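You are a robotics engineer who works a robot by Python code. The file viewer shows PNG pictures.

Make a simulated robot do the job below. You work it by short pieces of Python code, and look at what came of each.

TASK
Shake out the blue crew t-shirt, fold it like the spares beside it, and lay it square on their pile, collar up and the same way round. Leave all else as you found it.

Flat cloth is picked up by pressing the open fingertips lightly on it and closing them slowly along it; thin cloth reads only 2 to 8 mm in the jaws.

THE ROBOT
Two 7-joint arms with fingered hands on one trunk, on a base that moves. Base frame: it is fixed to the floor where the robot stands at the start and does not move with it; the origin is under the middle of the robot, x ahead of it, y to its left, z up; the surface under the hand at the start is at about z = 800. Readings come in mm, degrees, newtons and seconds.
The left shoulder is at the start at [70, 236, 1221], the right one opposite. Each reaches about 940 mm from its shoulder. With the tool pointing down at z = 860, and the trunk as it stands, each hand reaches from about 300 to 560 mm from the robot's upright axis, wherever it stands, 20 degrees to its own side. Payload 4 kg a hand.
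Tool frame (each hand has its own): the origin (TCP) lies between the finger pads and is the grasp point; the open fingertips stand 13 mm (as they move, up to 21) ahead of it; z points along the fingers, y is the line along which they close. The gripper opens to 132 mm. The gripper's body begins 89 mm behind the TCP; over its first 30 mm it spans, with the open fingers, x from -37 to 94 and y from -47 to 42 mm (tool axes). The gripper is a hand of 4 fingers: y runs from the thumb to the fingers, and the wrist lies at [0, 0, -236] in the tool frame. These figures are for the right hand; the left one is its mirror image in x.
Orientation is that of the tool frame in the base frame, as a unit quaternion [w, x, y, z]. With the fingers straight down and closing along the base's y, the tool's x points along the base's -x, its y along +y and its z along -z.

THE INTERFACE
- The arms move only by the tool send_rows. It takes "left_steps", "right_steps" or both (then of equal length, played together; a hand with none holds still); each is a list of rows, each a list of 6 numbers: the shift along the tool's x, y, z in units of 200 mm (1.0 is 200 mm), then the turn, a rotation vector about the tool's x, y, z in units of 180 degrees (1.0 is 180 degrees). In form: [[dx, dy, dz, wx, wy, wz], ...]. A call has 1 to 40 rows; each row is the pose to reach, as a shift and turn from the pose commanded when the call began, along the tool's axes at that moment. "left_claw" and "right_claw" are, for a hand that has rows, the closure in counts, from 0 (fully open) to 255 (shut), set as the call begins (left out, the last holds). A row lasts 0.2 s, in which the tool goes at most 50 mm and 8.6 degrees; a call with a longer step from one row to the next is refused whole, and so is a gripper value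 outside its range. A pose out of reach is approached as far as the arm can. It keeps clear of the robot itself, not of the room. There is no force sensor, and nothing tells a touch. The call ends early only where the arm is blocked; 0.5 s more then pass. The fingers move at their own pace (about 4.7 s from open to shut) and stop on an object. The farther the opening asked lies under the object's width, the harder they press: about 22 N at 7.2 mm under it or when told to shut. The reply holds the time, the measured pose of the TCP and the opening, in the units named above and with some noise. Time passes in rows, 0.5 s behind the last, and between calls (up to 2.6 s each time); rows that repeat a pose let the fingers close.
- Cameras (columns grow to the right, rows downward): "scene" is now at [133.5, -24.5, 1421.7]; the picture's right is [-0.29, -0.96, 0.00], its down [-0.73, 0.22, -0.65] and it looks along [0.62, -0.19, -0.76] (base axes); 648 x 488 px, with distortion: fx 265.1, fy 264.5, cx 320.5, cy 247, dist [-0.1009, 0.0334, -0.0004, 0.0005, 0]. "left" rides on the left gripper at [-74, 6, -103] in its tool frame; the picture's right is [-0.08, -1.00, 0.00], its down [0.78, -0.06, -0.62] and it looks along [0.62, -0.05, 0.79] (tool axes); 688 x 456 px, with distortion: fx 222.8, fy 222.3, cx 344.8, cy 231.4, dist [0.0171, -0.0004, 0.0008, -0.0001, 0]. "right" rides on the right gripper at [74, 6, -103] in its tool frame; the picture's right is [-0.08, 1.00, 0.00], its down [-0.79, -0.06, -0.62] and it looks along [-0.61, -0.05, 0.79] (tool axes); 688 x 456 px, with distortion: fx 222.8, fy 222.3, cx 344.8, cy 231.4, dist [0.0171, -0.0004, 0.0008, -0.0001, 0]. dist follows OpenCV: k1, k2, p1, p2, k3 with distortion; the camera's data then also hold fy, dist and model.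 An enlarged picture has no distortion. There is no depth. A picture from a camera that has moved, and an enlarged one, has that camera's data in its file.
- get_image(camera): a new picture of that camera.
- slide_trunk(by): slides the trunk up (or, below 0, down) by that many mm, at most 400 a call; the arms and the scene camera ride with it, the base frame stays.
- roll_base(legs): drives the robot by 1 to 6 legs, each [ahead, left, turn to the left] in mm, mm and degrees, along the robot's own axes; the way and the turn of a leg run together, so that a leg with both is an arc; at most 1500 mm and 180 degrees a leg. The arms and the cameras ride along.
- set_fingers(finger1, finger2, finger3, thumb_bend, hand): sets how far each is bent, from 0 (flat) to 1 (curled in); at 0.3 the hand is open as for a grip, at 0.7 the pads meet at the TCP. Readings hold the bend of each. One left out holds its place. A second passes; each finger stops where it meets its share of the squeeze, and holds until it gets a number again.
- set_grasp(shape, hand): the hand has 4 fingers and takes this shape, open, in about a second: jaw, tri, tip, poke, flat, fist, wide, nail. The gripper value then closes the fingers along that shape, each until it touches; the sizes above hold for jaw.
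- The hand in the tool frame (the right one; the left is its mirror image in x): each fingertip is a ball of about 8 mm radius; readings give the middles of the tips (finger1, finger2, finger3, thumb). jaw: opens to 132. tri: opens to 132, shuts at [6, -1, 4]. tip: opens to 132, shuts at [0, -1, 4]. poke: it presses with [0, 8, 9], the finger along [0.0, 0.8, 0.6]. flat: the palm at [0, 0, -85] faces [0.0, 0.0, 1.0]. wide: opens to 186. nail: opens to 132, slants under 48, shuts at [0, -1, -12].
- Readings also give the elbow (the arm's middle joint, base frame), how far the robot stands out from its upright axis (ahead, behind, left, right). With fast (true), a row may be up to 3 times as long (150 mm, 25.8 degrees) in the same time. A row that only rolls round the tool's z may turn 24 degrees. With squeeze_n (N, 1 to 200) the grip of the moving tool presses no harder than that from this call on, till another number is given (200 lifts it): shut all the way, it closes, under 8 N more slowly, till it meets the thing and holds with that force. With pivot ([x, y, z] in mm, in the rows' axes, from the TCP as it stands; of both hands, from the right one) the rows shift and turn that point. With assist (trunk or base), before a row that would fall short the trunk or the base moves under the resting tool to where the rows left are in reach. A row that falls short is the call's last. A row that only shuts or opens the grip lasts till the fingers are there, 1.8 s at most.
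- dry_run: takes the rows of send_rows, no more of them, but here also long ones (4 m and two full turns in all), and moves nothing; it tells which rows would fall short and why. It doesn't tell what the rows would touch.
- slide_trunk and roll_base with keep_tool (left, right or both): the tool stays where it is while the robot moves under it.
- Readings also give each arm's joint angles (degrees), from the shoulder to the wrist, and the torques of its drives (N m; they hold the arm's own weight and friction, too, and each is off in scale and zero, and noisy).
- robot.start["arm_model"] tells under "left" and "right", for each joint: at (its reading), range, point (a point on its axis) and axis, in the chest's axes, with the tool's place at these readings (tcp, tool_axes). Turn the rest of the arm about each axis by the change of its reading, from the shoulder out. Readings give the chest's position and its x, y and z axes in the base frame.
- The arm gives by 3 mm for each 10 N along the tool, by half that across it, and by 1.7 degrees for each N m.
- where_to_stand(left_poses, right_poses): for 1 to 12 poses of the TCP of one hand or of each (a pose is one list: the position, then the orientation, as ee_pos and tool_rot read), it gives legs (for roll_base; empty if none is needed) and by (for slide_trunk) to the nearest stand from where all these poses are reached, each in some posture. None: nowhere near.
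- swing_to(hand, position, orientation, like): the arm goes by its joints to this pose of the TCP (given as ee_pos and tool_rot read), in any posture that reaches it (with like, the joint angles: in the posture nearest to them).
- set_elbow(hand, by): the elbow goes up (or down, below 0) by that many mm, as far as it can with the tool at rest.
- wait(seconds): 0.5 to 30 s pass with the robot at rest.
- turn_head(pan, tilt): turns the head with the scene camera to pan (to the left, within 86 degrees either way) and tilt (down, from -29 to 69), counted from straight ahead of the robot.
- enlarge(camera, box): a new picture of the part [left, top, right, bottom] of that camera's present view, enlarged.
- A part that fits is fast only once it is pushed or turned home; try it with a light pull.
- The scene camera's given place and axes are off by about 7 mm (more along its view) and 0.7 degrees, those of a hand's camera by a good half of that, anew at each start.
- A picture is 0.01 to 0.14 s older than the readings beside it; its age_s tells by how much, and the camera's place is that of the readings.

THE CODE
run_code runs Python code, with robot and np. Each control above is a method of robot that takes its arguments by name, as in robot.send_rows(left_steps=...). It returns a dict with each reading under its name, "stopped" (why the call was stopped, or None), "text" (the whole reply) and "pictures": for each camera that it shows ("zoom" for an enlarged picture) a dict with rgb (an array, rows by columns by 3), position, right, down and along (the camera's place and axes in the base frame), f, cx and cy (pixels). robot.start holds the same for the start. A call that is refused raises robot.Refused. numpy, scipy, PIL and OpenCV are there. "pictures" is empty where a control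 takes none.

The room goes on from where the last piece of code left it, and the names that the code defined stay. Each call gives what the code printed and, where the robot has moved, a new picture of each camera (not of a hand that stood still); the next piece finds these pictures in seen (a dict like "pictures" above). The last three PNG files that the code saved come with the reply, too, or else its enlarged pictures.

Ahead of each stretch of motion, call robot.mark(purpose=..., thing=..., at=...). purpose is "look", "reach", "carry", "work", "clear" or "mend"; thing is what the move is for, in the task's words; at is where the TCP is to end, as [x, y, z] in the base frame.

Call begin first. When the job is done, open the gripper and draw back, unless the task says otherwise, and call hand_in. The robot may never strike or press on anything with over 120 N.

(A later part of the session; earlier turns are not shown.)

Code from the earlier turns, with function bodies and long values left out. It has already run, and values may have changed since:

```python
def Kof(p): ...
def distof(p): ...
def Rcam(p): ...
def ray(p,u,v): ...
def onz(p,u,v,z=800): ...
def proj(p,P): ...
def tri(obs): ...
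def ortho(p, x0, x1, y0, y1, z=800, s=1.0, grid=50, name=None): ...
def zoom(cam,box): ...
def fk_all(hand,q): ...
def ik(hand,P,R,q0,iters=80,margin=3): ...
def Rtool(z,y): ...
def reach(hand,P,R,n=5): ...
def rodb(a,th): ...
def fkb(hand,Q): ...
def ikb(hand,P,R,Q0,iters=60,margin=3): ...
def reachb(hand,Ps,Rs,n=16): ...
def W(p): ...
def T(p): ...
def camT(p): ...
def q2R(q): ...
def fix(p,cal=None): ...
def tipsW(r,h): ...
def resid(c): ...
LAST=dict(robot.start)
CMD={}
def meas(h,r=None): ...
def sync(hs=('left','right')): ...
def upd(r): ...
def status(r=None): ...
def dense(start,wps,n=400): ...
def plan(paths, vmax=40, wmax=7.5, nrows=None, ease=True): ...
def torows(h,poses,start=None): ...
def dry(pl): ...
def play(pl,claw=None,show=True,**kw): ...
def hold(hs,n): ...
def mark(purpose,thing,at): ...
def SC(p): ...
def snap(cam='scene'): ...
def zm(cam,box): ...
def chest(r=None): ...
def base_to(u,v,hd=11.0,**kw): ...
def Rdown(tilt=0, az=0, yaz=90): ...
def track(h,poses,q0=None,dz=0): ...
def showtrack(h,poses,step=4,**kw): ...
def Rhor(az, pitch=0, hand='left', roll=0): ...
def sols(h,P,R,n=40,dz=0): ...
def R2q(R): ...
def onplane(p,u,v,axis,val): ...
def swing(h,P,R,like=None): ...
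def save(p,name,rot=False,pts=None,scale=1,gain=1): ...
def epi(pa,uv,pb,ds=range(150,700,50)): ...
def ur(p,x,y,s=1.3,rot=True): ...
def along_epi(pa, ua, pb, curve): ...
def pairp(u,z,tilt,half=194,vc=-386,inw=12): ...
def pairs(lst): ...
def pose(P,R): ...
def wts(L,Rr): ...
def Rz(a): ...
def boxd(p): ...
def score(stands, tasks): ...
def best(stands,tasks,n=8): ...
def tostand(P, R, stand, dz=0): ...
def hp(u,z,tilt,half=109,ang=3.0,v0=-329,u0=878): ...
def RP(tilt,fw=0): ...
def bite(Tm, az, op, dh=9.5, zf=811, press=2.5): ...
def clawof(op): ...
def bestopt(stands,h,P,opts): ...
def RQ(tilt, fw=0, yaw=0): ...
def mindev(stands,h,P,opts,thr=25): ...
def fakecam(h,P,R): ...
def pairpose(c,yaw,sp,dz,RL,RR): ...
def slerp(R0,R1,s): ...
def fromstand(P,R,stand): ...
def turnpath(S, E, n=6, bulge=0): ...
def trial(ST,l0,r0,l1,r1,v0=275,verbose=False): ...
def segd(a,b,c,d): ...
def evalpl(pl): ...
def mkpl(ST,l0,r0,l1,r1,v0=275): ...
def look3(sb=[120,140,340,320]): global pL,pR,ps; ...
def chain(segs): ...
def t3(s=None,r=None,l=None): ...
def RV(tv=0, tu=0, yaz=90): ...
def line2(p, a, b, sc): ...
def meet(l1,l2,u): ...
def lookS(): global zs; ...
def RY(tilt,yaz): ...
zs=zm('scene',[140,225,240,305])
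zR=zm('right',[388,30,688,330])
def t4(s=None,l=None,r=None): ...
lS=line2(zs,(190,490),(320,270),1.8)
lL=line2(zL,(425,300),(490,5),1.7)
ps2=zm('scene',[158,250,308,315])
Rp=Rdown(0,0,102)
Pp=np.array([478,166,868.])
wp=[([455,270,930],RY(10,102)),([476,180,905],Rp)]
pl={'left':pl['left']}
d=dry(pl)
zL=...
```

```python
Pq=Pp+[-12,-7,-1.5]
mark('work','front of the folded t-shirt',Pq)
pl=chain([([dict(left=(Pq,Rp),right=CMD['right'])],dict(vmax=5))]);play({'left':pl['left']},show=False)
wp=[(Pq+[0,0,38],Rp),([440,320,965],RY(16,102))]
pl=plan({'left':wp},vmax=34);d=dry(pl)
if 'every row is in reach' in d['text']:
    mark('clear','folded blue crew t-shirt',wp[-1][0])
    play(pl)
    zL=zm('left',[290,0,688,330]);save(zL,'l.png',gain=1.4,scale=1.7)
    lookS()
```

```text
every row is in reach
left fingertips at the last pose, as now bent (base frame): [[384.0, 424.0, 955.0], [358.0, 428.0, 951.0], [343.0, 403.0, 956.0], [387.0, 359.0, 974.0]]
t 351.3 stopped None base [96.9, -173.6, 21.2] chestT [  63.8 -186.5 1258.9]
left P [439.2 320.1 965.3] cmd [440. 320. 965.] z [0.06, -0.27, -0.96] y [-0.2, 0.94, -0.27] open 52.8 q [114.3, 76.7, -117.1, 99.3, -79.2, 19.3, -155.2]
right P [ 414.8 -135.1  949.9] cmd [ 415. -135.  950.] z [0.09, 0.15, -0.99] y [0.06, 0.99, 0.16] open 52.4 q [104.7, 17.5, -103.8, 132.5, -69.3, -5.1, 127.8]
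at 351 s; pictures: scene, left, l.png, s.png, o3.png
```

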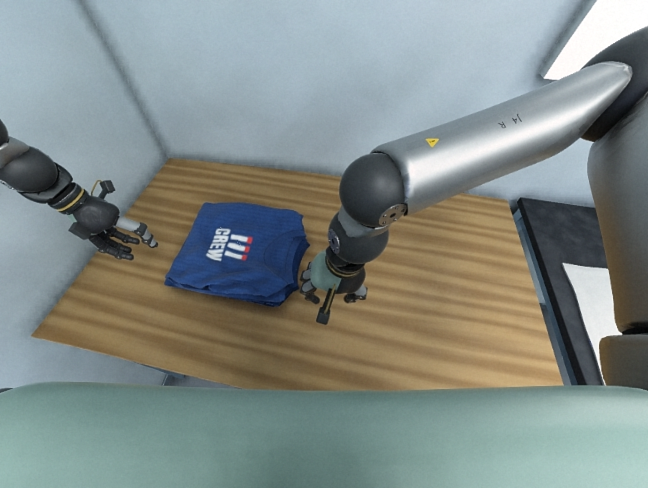

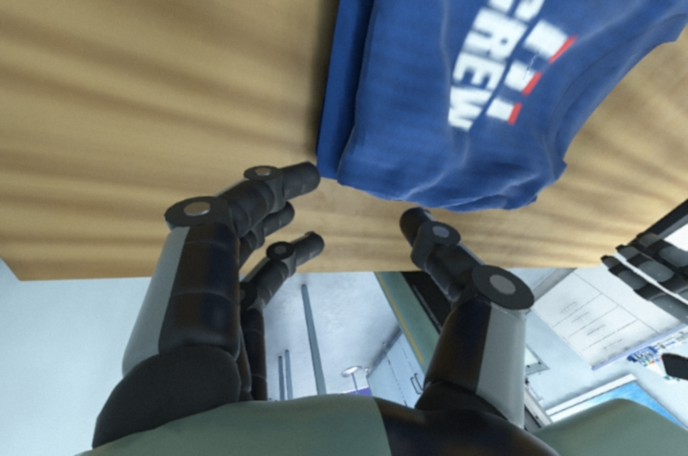

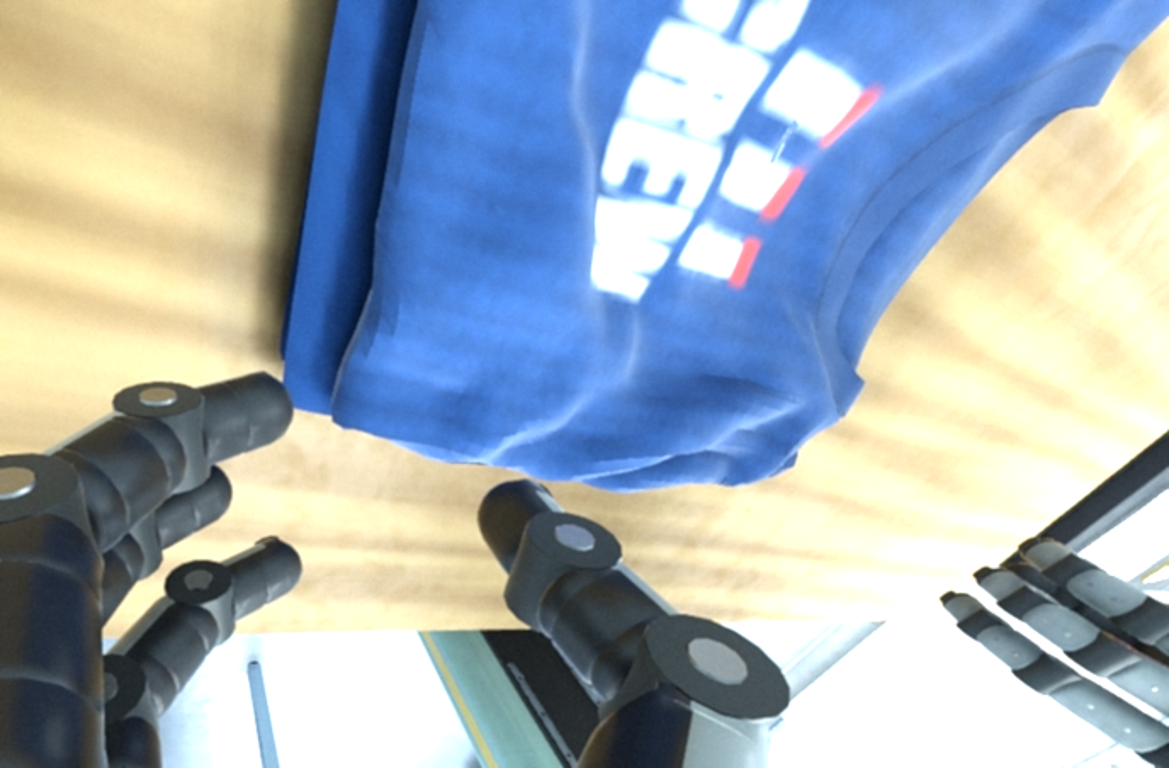

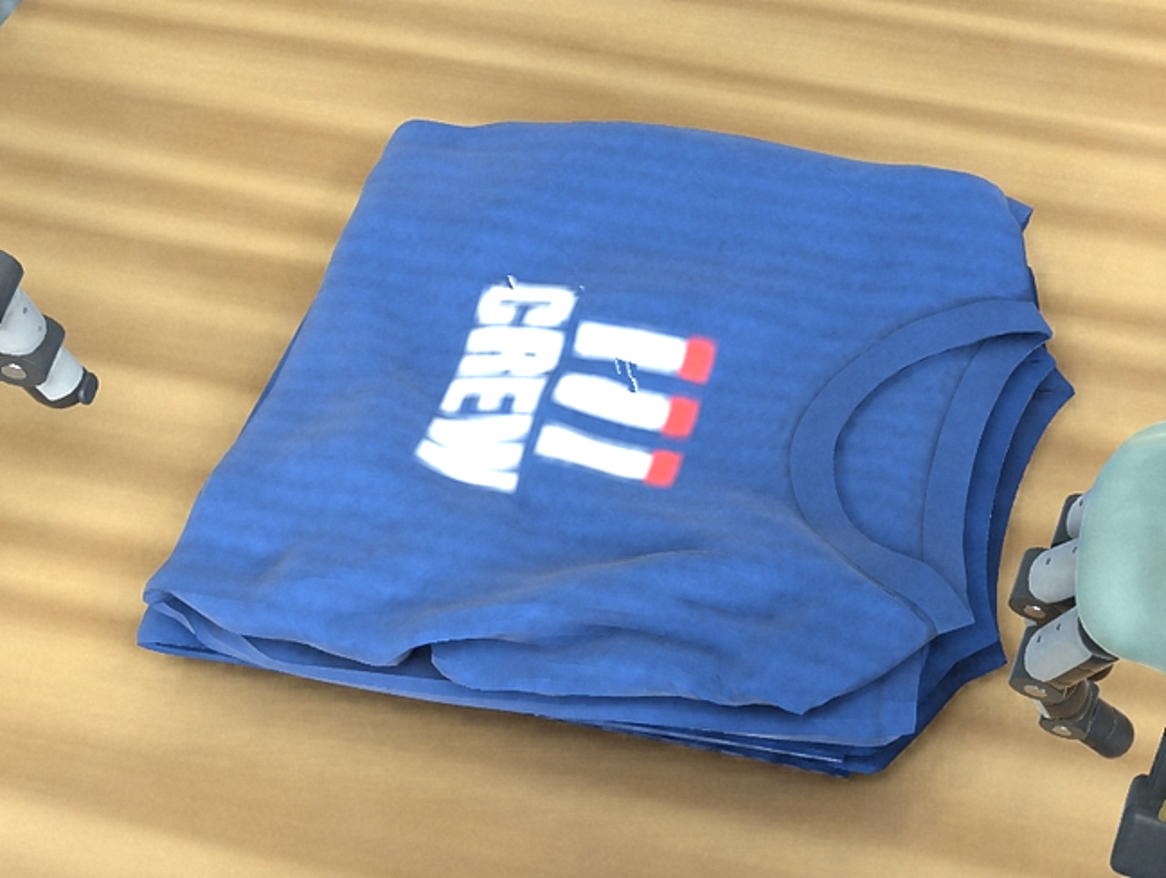

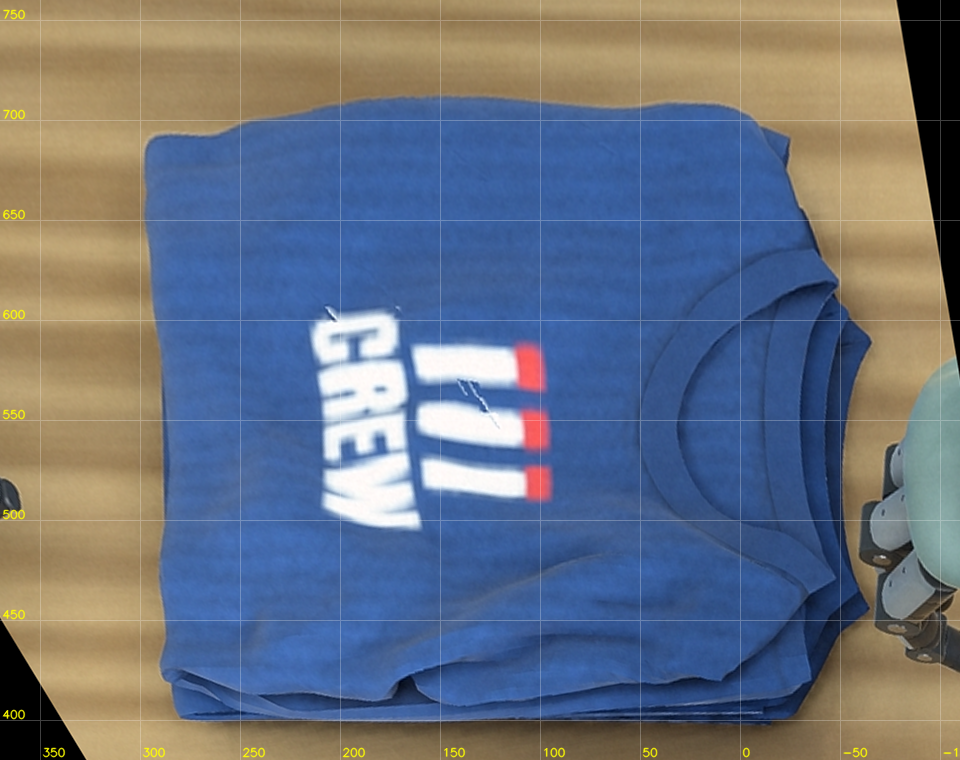

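```python
print('W bottom',t4((415,457),(592,285)),'W top',t4((514,492),(638,300)),'red',t4((670,487),(742,288)),'fold corner',t4((145,597),(333,418)),'collar',t4((1052,336),(1097,105)))
wl=([375,300,1020],RY(10,108));wr=([385,-285,1015],Rdown(14,30,100))
pl=plan({'left':[wl],'right':[wr]},vmax=22);d=dry(pl);showtrack('left',pl['left'],10);showtrack('right',pl['right'],10)
if 'every row is in reach' in d['text']:
    mark('clear','folded blue crew t-shirt',wl[0])
    play(pl,claw={'left':0,'right':0})
    lookS()
```

```text
W bottom ([497.0, 199.0, 866.0], [0.6, 0.6]) W top ([495.0, 159.0, 852.0], [0.1, 0.1]) red ([513.0, 97.0, 847.0], [0.5, 0.5]) fold corner ([419.0, 288.0, 854.0], [2.7, 2.7]) collar ([627.0, -48.0, 844.0], [3.3, 3.3])
left hand would fall short: row 8, 9, 10 (row 8: joint 3, 5 at its end (1 is at the shoulder); short by 6.0 mm and 1.0 degrees; another posture of the arm reaches the last pose; with assist the robot looks for a place from which the rows are in reach)
right hand would fall short: row 5, 6, 7, 8, 9, 10 (row 5: joint 4 at its end (1 is at the shoulder); short by 17.0 mm and 2.0 degrees; the last pose is in reach with the trunk moved by 200.0 mm; with assist the robot looks for a place from which the rows are in reach)
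left fingertips at the last pose, as now bent (base frame): [[321.0, 394.0, 1012.0], [294.0, 396.0, 1009.0], [282.0, 369.0, 1012.0], [331.0, 328.0, 1025.0]]
right fingertips at the last pose, as now bent (base frame): [[406.0, -197.0, 1006.0], [422.0, -177.0, 1012.0], [448.0, -181.0, 1017.0], [450.0, -249.0, 1007.0]]
0 [437.2 319.1 967.4] [ 114.4   76.5 -117.    99.5  -79.2   19.1 -154.6] err 0.0 0.0 elbow [ 133.   402.  1289.6]
9 [ 375.  300. 1020.] [ 147.    77.  -144.   115.6  -81.    18.5 -137.3] err 26.2 0.6 elbow [ 102.4  399.7 1324.7]
max err 26.189464523994843 0.6120249652293112
0 [ 413.7 -141.5  952.8] [ 105.    18.5 -103.9  133.3  -69.4   -5.   127.1] err 0.1 0.0 elbow [ 508.8 -428.5 1340.1]
9 [ 385. -285. 1015.] [109.6  38.1 -96.  141.  -81.    9.6 103.3] err 61.3 9.2 elbow [ 475.6 -544.8 1355.2]
max err 61.349051113086446 9.156419751129121
at 351 s; pictures: scene
```

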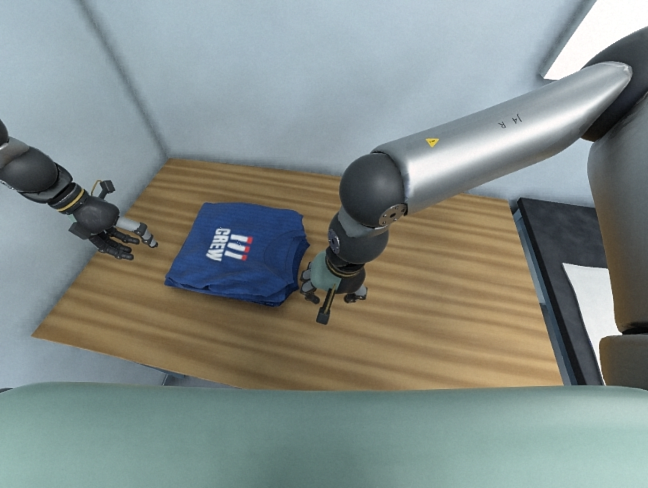

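```python
wl=([400,315,1020],RV(-8,22,108));wr=([470,-285,1005],RV(4,20,95))
pl=plan({'left':[wl],'right':[wr]},vmax=20,wmax=4);d=dry(pl);showtrack('left',pl['left'],10);showtrack('right',pl['right'],10)
if 'every row is in reach' in d['text']:
    mark('clear','folded blue crew t-shirt',wl[0])
    play(pl,claw={'left':0,'right':0})
    lookS()
```

```text
right hand would fall short: row 7, 8, 9, 10 (row 7: joint 4, 5 at its end (1 is at the shoulder); short by 18.0 mm and 2.0 degrees; the last pose is in reach with the trunk moved by 100.0 mm; with assist the robot looks for a place from which the rows are in reach)
left fingertips at the last pose, as now bent (base frame): [[344.0, 414.0, 1018.0], [319.0, 416.0, 1007.0], [308.0, 389.0, 1004.0], [352.0, 348.0, 1028.0]]
right fingertips at the last pose, as now bent (base frame): [[491.0, -178.0, 993.0], [509.0, -160.0, 1001.0], [533.0, -167.0, 1009.0], [530.0, -234.0, 999.0]]
0 [438.3 319.8 967.4] [ 114.4   77.1 -116.9   99.9  -78.7   18.7 -154.6] err 0.0 0.0 elbow [ 129.7  402.6 1288.4]
9 [ 400.  315. 1020.] [ 122.    99.  -107.5  124.2  -81.     5.3 -144.7] err 0.1 0.0 elbow [  11.8  397.2 1236.9]
max err 0.17449856379676937 0.04285705703066134
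0 [ 417.4 -141.5  952.4] [ 105.    18.5 -104.1  132.9  -69.6   -5.2  126.9] err 0.1 0.0 elbow [ 508.8 -428.5 1340.2]
9 [ 470. -285. 1005.] [ 111.8   39.3 -103.5  141.   -81.    -5.3  106. ] err 28.3 3.9 elbow [ 470.4 -552.3 1360.4]
max err 28.267005609780355 3.942241120448702
at 351 s; pictures: scene
```

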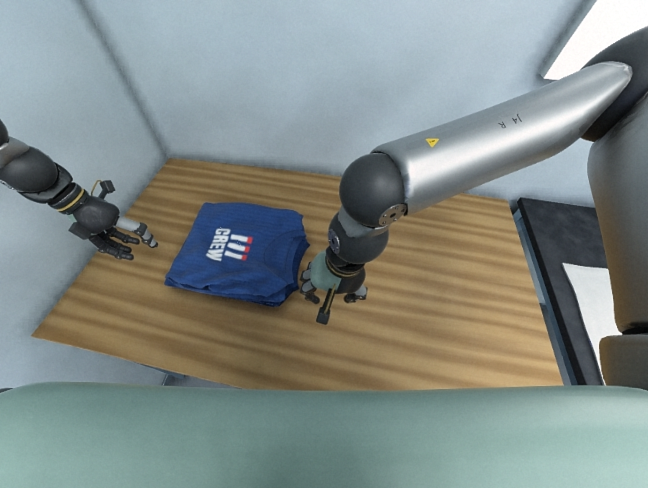

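```python
wl=([415,318,1015],RV(-10,18,106));wr=([525,-270,1010],RV(2,16,92))
pl=plan({'left':[wl],'right':[wr]},vmax=20,wmax=4);d=dry(pl)
if 'every row is in reach' in d['text']:
    mark('clear','folded blue crew t-shirt',wl[0])
    play(pl,claw={'left':0,'right':0})
    lookS()
```

```text
every row is in reach
left fingertips at the last pose, as now bent (base frame): [[359.0, 419.0, 1011.0], [333.0, 422.0, 1002.0], [321.0, 395.0, 1000.0], [365.0, 353.0, 1023.0]]
right fingertips at the last pose, as now bent (base frame): [[543.0, -152.0, 999.0], [561.0, -135.0, 1006.0], [586.0, -143.0, 1012.0], [578.0, -210.0, 1005.0]]
t 353.9 stopped None base [96.9, -173.6, 21.2] chestT [  63.3 -187.2 1258.8]
left P [ 414.7  318.3 1015.1] cmd [ 415.  318. 1015.] z [0.31, -0.17, -0.94] y [-0.24, 0.94, -0.25] open 132.0 q [121.7, 93.8, -109.7, 118.1, -81.1, 8.8, -147.6]
right P [ 524.7 -270.  1010.1] cmd [ 525. -270. 1010.] z [0.27, 0.03, -0.96] y [-0.04, 1.0, 0.03] open 132.0 q [122.9, 36.9, -115.8, 135.7, -70.4, -1.3, 103.6]
at 354 s; pictures: scene, right, left, s.png, o3.png
```

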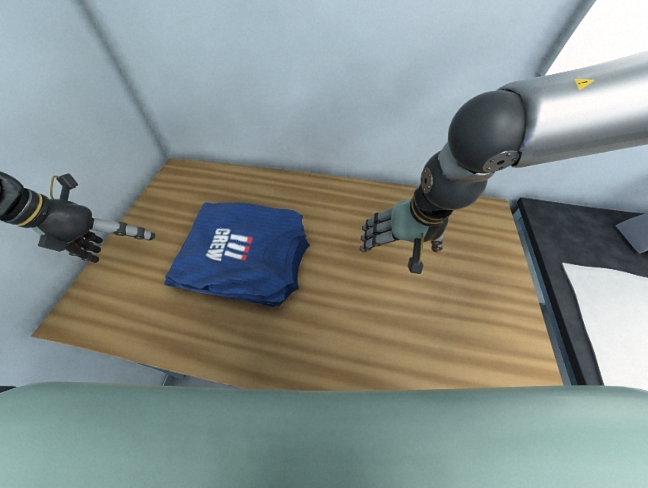

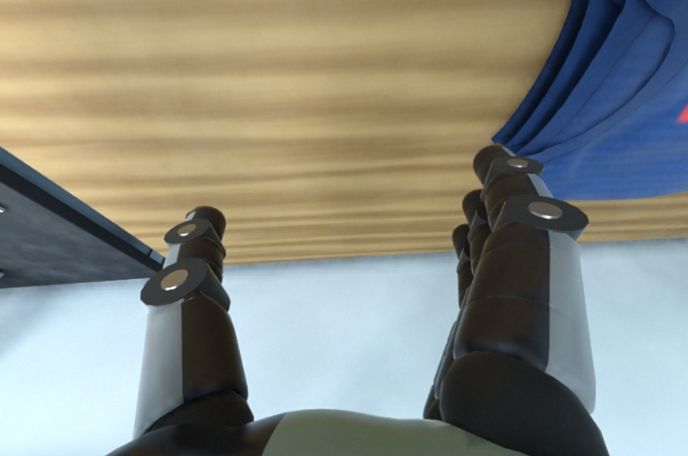

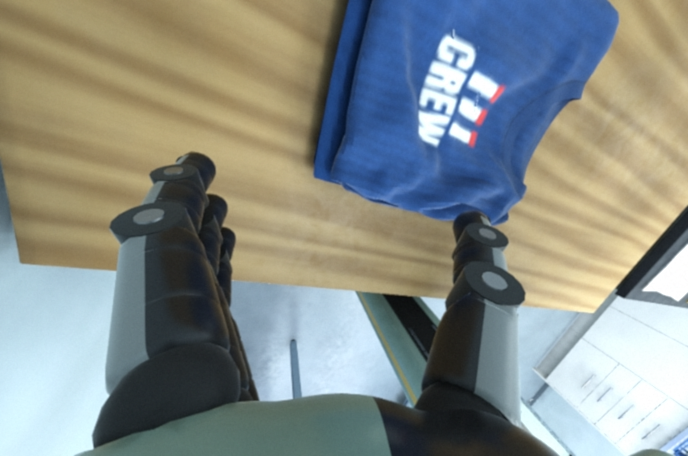

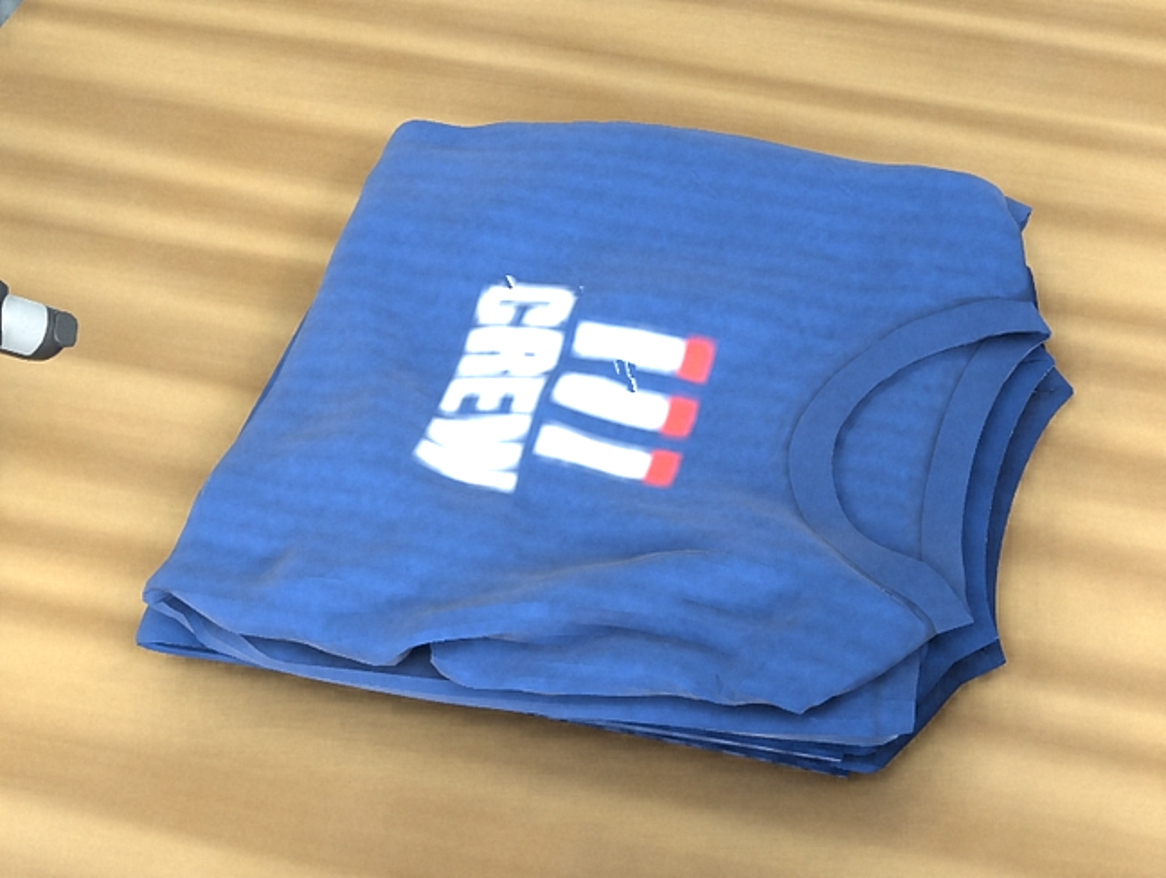

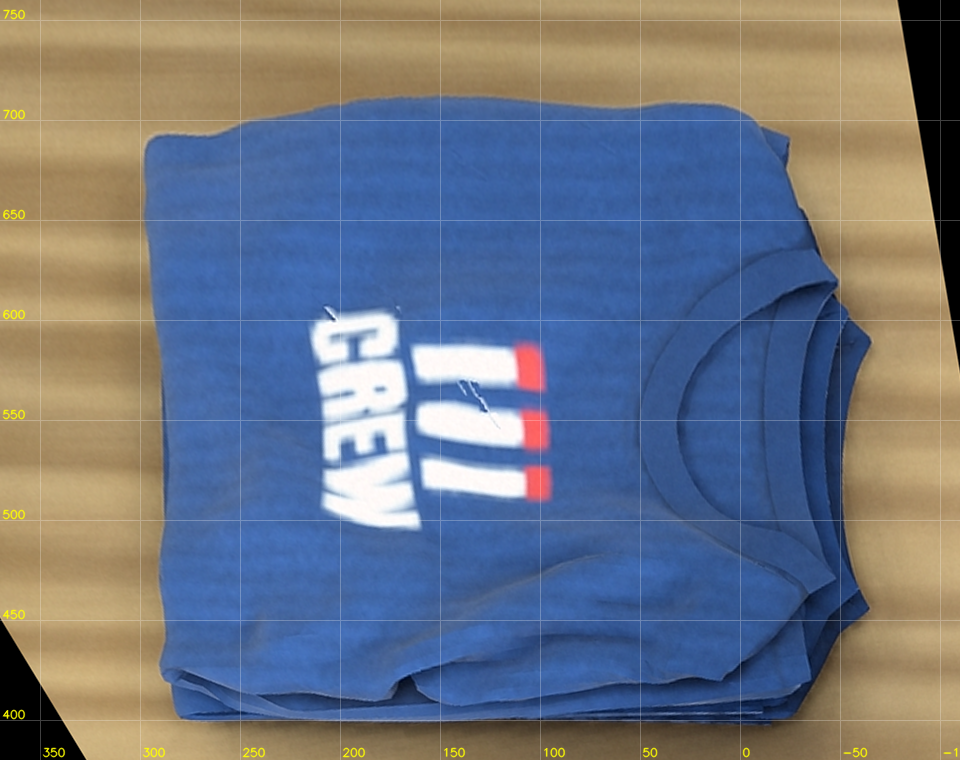

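Request:
hand_in()

```text
Handed in.
```

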